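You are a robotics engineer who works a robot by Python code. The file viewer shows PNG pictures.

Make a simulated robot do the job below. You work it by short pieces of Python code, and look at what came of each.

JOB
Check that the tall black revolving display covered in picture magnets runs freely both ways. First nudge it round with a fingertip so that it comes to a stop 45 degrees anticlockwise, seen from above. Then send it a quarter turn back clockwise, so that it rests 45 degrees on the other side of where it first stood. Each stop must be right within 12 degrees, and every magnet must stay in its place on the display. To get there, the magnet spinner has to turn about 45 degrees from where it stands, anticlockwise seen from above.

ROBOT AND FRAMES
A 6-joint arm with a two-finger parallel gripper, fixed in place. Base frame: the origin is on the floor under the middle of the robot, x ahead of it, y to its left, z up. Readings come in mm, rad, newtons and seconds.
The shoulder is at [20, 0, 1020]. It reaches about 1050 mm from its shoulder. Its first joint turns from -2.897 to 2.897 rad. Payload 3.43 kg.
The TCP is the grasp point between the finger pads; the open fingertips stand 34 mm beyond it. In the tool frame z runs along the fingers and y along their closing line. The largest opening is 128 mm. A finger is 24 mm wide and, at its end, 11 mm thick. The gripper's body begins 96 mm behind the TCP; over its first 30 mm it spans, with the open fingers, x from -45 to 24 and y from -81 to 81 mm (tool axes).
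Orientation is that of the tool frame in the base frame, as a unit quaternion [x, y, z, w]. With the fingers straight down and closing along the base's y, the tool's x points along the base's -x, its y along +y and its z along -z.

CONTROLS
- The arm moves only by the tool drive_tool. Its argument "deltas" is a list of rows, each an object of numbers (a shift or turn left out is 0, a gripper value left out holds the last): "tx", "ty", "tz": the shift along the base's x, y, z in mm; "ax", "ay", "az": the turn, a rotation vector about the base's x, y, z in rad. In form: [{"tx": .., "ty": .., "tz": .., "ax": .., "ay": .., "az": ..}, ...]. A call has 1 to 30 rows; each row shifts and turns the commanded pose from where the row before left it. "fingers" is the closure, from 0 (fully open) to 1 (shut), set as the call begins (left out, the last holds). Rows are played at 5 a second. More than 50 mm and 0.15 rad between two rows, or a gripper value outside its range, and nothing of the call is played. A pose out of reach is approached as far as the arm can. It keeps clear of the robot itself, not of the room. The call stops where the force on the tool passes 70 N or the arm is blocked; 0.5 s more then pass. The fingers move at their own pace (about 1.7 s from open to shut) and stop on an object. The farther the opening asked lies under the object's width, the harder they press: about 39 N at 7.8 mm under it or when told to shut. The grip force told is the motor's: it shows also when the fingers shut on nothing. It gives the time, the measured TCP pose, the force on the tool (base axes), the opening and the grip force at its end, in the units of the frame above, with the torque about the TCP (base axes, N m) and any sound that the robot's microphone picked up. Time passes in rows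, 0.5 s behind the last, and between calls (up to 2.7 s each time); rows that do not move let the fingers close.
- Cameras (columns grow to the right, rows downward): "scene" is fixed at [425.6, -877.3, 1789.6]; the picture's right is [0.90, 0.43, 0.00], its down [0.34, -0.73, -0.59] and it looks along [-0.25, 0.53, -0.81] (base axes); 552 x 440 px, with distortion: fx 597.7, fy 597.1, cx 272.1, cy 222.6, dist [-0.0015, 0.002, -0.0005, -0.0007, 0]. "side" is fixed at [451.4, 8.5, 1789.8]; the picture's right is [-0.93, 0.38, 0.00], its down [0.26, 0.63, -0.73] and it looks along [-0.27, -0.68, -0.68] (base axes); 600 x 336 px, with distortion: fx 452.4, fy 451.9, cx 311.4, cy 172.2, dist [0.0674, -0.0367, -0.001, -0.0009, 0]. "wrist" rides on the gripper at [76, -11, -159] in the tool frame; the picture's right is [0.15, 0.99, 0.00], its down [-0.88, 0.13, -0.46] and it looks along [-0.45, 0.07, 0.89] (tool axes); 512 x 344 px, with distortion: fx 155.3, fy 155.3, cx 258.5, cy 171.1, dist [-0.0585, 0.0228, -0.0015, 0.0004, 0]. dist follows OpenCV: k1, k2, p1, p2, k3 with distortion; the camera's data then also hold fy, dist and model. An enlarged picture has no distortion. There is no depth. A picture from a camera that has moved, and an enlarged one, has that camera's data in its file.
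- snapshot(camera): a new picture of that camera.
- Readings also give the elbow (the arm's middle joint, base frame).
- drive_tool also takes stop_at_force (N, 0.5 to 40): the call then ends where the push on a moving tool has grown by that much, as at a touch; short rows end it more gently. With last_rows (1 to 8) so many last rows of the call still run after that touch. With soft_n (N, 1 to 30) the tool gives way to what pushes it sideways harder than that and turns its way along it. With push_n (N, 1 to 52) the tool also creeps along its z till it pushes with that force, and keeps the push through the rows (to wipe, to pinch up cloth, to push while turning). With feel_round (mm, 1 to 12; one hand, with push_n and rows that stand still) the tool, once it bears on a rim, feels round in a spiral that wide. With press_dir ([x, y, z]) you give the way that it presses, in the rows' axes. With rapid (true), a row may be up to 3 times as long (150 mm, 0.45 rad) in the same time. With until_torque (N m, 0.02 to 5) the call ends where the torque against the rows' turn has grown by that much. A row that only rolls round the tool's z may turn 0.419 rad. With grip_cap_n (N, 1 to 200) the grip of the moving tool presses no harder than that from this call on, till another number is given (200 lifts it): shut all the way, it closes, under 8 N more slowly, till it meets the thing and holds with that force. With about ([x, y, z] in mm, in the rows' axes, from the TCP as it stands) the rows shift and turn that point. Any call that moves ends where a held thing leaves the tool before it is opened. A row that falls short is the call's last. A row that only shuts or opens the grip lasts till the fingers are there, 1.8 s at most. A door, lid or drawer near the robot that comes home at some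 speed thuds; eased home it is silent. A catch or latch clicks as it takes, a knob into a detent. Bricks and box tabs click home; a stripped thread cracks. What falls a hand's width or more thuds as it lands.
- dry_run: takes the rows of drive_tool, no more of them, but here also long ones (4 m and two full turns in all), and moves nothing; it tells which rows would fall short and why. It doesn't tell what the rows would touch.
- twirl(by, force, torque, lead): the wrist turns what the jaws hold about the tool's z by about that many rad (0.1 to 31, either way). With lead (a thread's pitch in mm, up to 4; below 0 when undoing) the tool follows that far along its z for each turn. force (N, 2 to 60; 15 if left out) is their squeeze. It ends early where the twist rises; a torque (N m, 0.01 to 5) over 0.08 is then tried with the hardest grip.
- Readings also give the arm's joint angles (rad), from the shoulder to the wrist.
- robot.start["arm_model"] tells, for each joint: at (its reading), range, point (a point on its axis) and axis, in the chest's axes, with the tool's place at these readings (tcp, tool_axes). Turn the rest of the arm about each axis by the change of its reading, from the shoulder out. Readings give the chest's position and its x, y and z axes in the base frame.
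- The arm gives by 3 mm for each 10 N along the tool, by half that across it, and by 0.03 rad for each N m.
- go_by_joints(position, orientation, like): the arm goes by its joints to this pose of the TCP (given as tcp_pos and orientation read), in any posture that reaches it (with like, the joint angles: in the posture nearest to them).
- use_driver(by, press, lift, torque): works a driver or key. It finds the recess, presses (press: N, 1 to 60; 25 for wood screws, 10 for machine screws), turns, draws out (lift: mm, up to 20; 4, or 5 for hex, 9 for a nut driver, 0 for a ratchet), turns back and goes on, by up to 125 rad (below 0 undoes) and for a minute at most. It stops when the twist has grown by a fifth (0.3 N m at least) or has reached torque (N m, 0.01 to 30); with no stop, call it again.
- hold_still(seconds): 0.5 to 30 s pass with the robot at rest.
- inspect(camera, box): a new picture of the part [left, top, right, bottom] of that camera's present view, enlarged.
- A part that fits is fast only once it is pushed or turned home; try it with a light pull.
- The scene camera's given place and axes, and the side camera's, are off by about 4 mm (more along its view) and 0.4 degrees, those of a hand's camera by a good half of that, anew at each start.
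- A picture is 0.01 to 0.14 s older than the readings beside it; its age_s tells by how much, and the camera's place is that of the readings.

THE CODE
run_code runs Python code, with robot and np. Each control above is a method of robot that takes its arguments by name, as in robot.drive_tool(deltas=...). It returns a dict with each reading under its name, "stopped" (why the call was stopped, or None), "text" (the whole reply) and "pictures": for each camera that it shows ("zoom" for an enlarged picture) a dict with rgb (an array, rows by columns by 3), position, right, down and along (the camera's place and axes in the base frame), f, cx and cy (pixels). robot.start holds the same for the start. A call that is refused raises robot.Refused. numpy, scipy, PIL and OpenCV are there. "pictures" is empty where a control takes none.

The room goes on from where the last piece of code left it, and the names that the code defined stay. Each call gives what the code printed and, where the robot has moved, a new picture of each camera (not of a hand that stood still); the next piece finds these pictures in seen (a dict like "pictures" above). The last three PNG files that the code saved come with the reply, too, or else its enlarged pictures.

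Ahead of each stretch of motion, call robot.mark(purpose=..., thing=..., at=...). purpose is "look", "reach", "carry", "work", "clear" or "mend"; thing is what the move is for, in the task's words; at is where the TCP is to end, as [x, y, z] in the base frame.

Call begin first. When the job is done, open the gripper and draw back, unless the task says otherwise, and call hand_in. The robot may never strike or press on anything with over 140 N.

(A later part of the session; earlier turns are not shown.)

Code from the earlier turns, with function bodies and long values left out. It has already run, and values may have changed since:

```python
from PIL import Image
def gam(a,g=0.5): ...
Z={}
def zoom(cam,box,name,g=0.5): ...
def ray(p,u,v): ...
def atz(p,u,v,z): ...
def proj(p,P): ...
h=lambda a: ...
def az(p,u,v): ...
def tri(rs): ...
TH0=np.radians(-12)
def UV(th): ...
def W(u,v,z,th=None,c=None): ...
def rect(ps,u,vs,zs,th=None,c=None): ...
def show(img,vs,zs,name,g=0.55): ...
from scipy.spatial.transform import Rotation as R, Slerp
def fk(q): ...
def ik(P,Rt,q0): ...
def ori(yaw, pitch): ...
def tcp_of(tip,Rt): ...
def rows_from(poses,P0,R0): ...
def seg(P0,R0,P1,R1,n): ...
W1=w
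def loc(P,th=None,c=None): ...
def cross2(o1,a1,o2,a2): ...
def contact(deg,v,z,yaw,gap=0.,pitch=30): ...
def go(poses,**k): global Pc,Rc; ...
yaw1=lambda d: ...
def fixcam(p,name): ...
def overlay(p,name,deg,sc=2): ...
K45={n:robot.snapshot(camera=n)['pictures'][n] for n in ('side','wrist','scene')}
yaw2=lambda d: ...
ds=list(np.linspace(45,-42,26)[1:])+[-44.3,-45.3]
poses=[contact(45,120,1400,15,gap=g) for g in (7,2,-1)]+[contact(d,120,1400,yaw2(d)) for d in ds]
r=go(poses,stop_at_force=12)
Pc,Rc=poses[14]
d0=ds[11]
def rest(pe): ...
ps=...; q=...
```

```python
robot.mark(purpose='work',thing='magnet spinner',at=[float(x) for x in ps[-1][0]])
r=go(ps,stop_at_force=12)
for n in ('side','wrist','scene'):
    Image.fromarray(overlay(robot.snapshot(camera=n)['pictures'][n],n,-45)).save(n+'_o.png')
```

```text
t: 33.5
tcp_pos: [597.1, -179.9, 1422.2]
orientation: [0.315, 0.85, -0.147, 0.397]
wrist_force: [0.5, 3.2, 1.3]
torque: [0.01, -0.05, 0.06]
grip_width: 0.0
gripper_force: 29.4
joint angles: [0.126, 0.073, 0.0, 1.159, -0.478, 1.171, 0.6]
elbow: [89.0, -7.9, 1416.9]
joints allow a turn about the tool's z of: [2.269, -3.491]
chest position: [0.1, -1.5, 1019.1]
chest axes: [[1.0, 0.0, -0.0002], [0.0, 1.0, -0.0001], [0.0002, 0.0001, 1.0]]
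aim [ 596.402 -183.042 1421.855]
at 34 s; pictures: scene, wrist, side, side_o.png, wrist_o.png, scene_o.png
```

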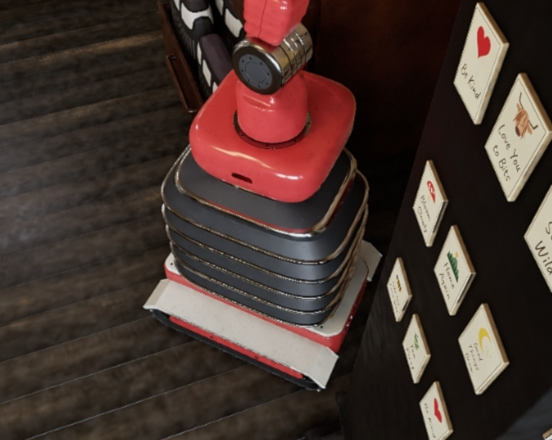

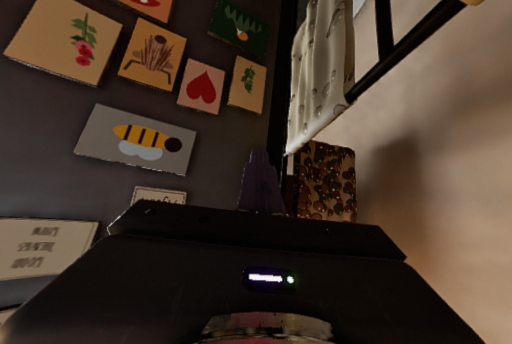

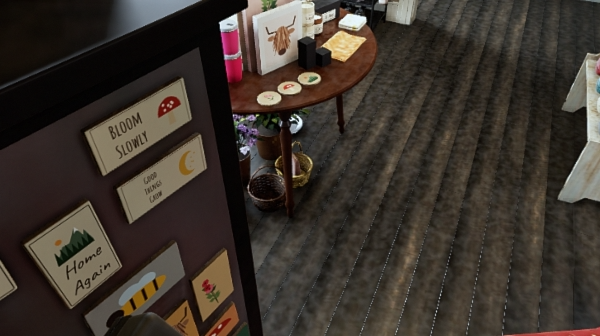

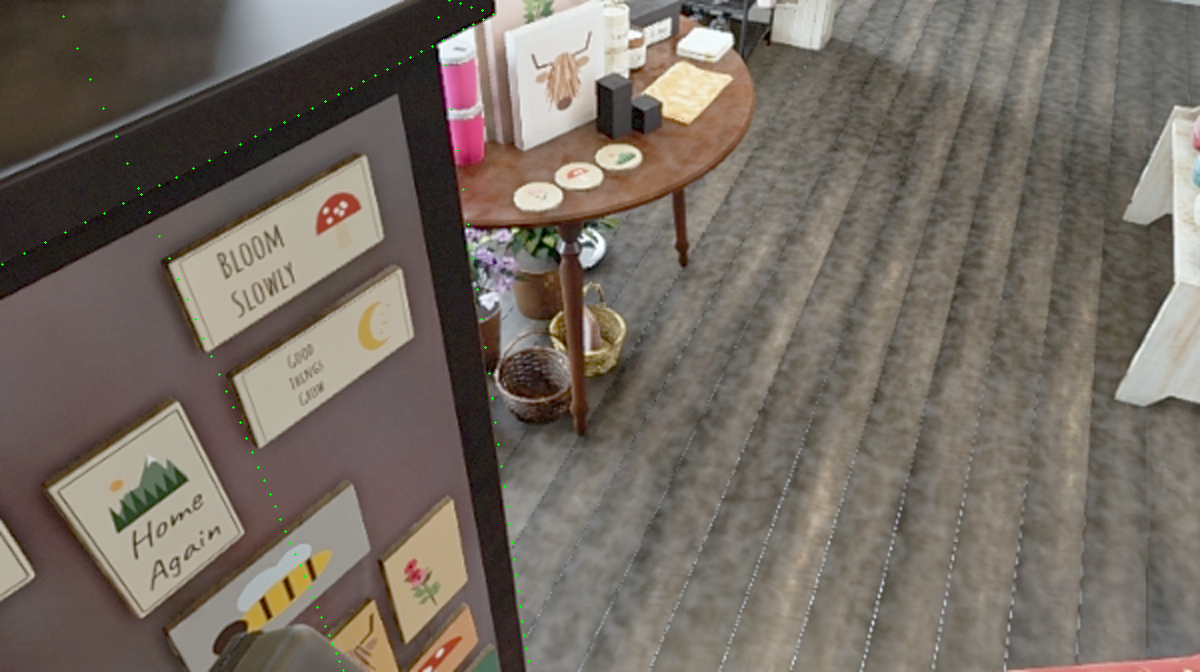

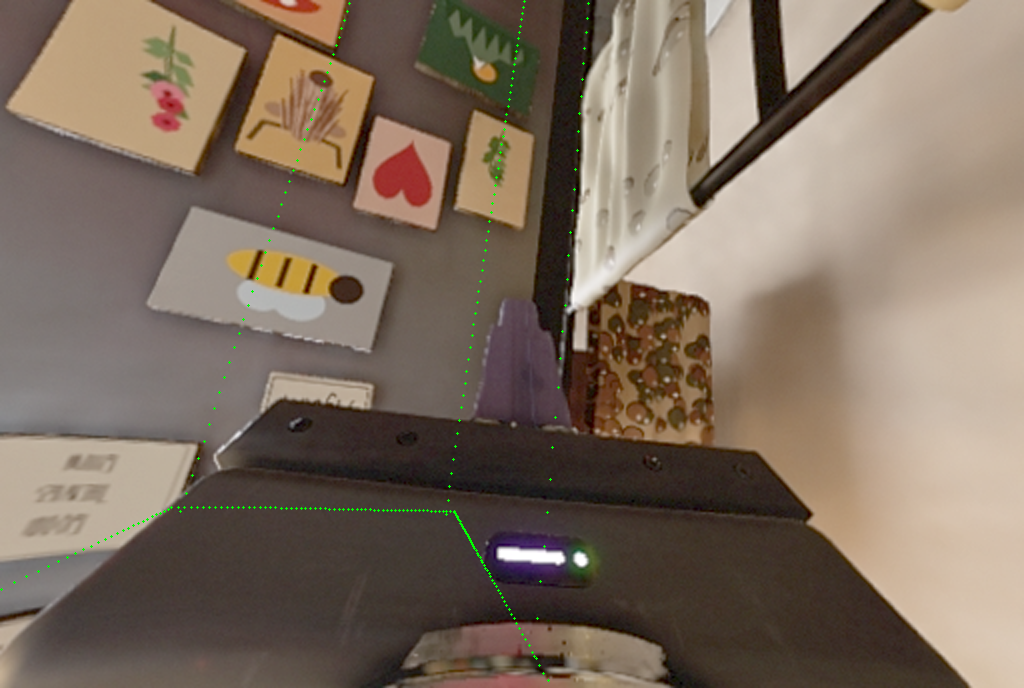

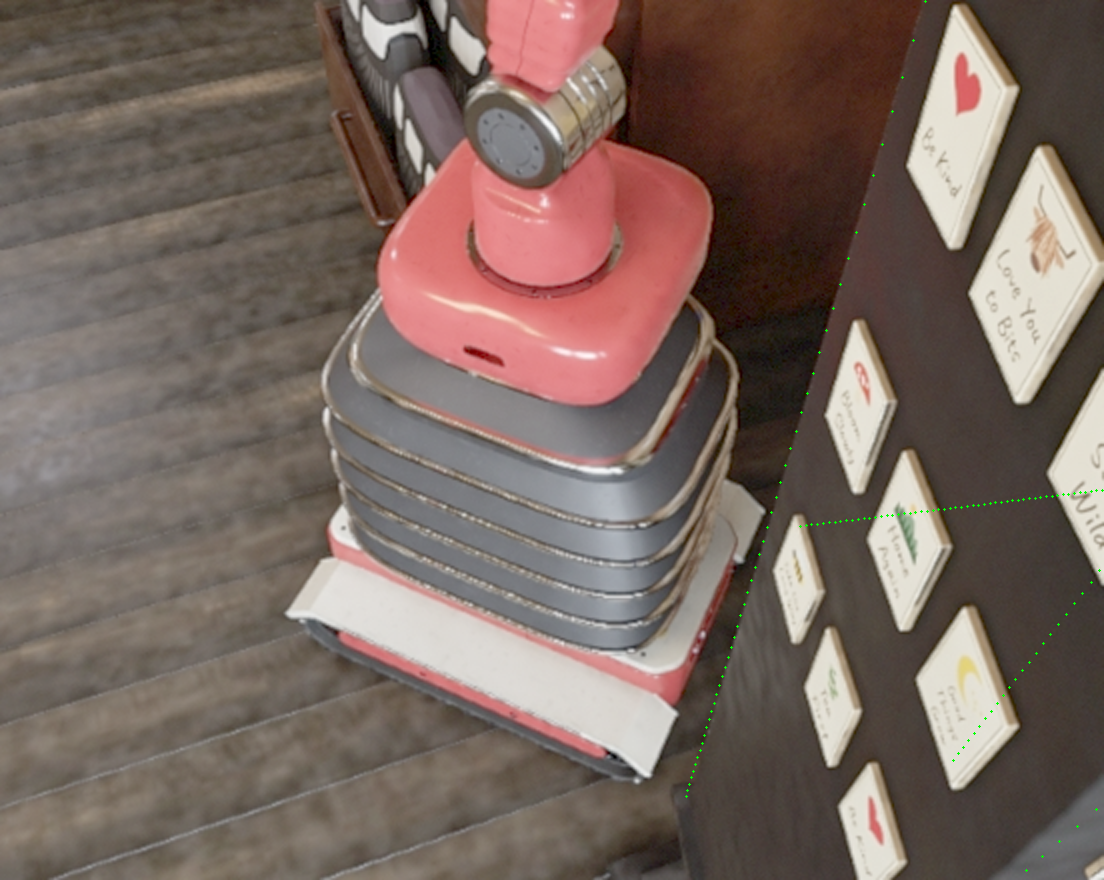

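```python
Pe,Re=contact(-45,50,1420,-40,gap=140,pitch=50)
sl=Slerp([0,1],R.concatenate([Rc,Re]))
out=[(Pc+(Pe-Pc)*k,sl(k)) for k in (0.09,0.22,0.37,0.52,0.66,0.79,0.9,0.97,1.0)]
t=robot.dry_run(deltas=rows_from(out,Pc,Rc))['text']; print(t)
assert 'every row is in reach' in t
robot.mark(purpose='clear',thing='magnet spinner',at=[float(x) for x in Pe])
r=go(out,fingers=0.0)
FE={n:robot.snapshot(camera=n)['pictures'][n] for n in ('side','wrist','scene')}
Image.fromarray(overlay(FE['side'],'side',-45)).save('side_o.png')
vs=np.arange(200,-200,-1.); zs=np.arange(1620,750,-1.)
a=rect([fixcam(K45['scene'],'scene')],-171,vs,zs,TH0+np.radians(45))
b=rect([fixcam(FE['side'],'side')],-171,vs,zs,TH0-np.radians(45))
c=rect([FE['wrist']],-171,vs,zs,TH0-np.radians(45))
show(np.hstack([a,b,c]),vs,zs,'map.png')
```

```text
every row is in reach
t: 35.8
tcp_pos: [463.9, -102.2, 1447.5]
orientation: [0.324, 0.882, -0.12, 0.32]
wrist_force: [0.2, 0.5, -1.0]
torque: [-0.05, -0.02, 0.01]
grip_width: 127.6
gripper_force: 0.1
joint angles: [-0.009, -0.138, 0.0, 1.227, -0.438, 1.499, 0.62]
elbow: [3.2, 1.3, 1420.8]
joints allow a turn about the tool's z of: [2.269, -3.491]
chest position: [-0.0, -1.6, 1019.1]
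chest axes: [[1.0, 0.0, -0.0001], [0.0, 1.0, 0.0], [0.0001, 0.0, 1.0]]
aim [ 462.8   -105.399 1446.046]
at 36 s; pictures: scene, wrist, side, side_o.png, map.png
```

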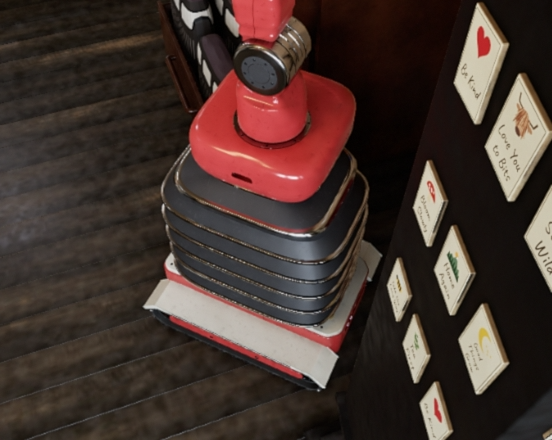

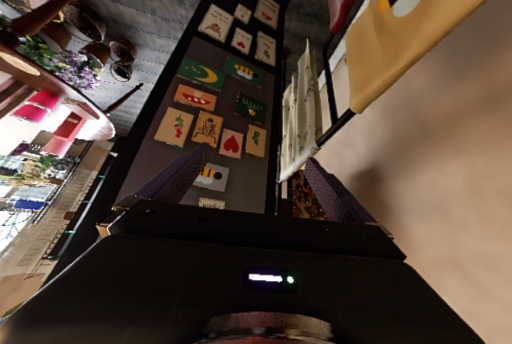

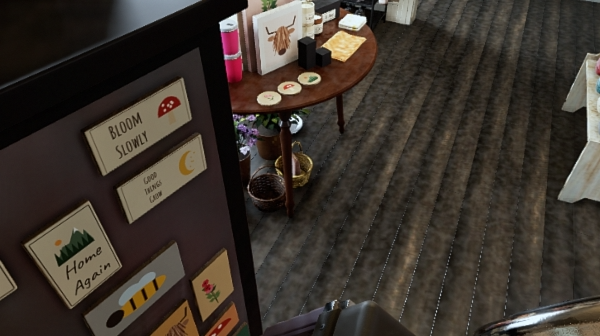

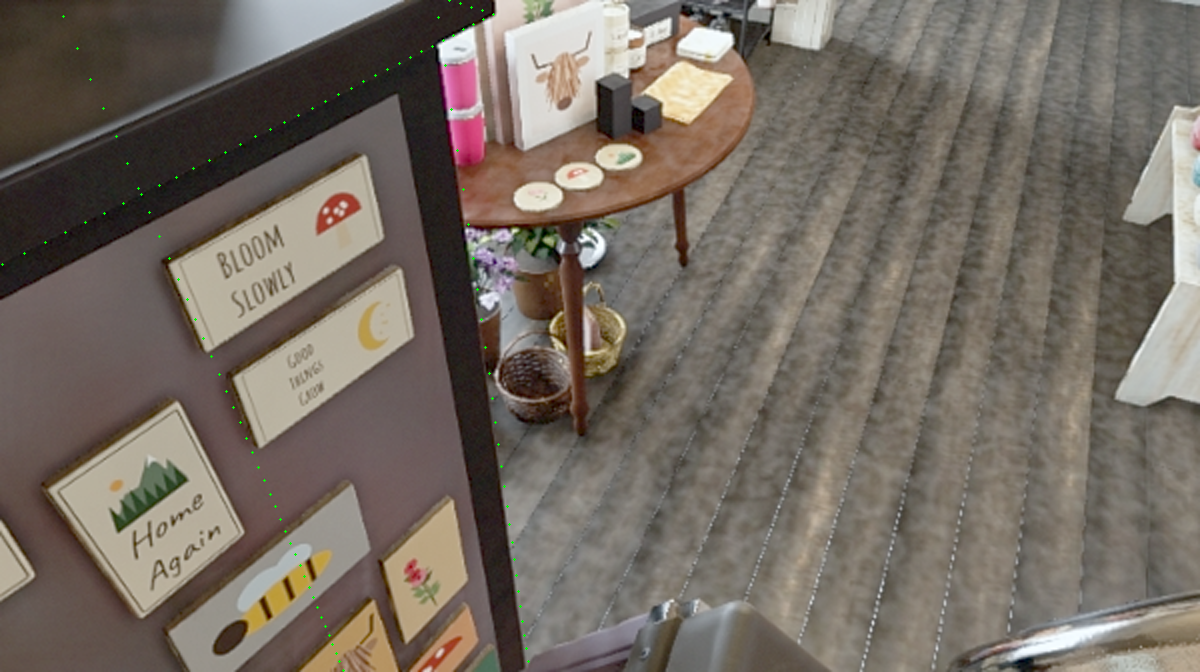

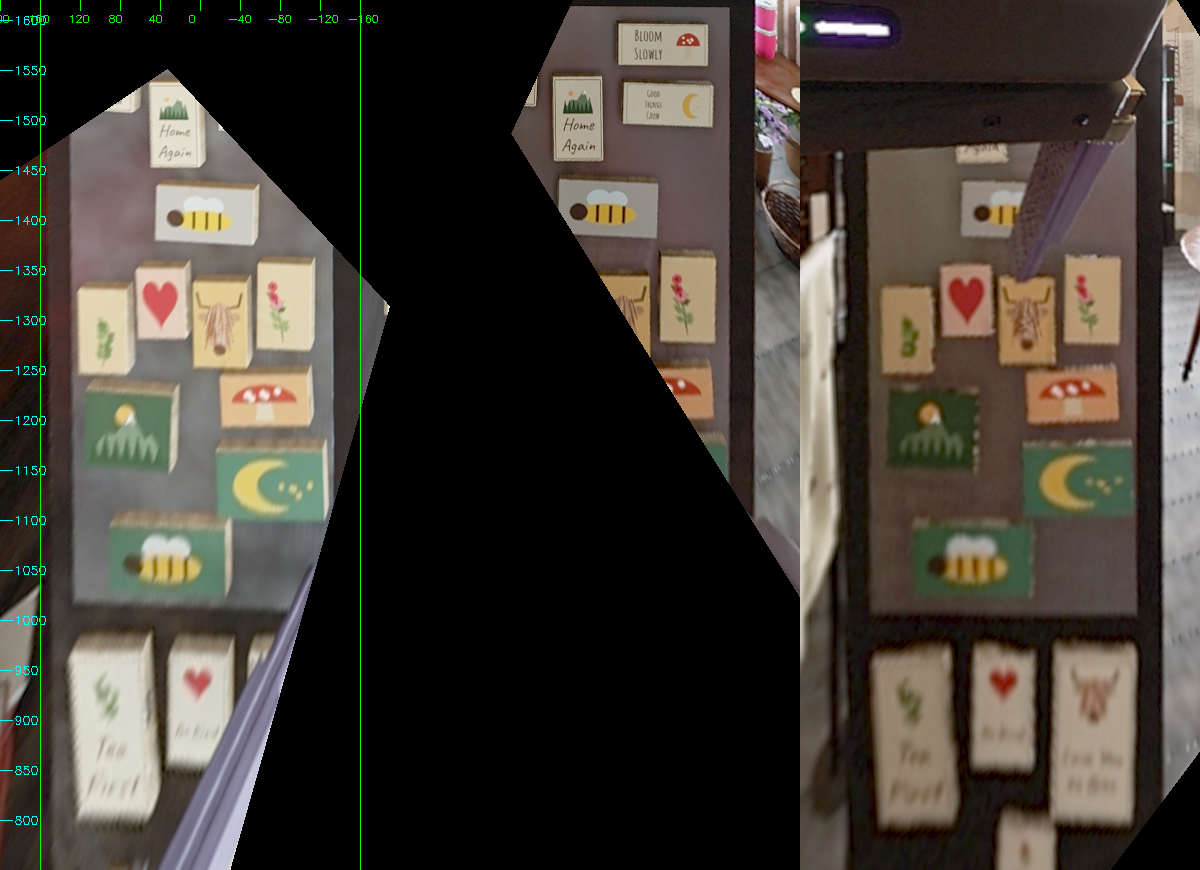

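Request:
hand_in()

```text
Handed in.
```

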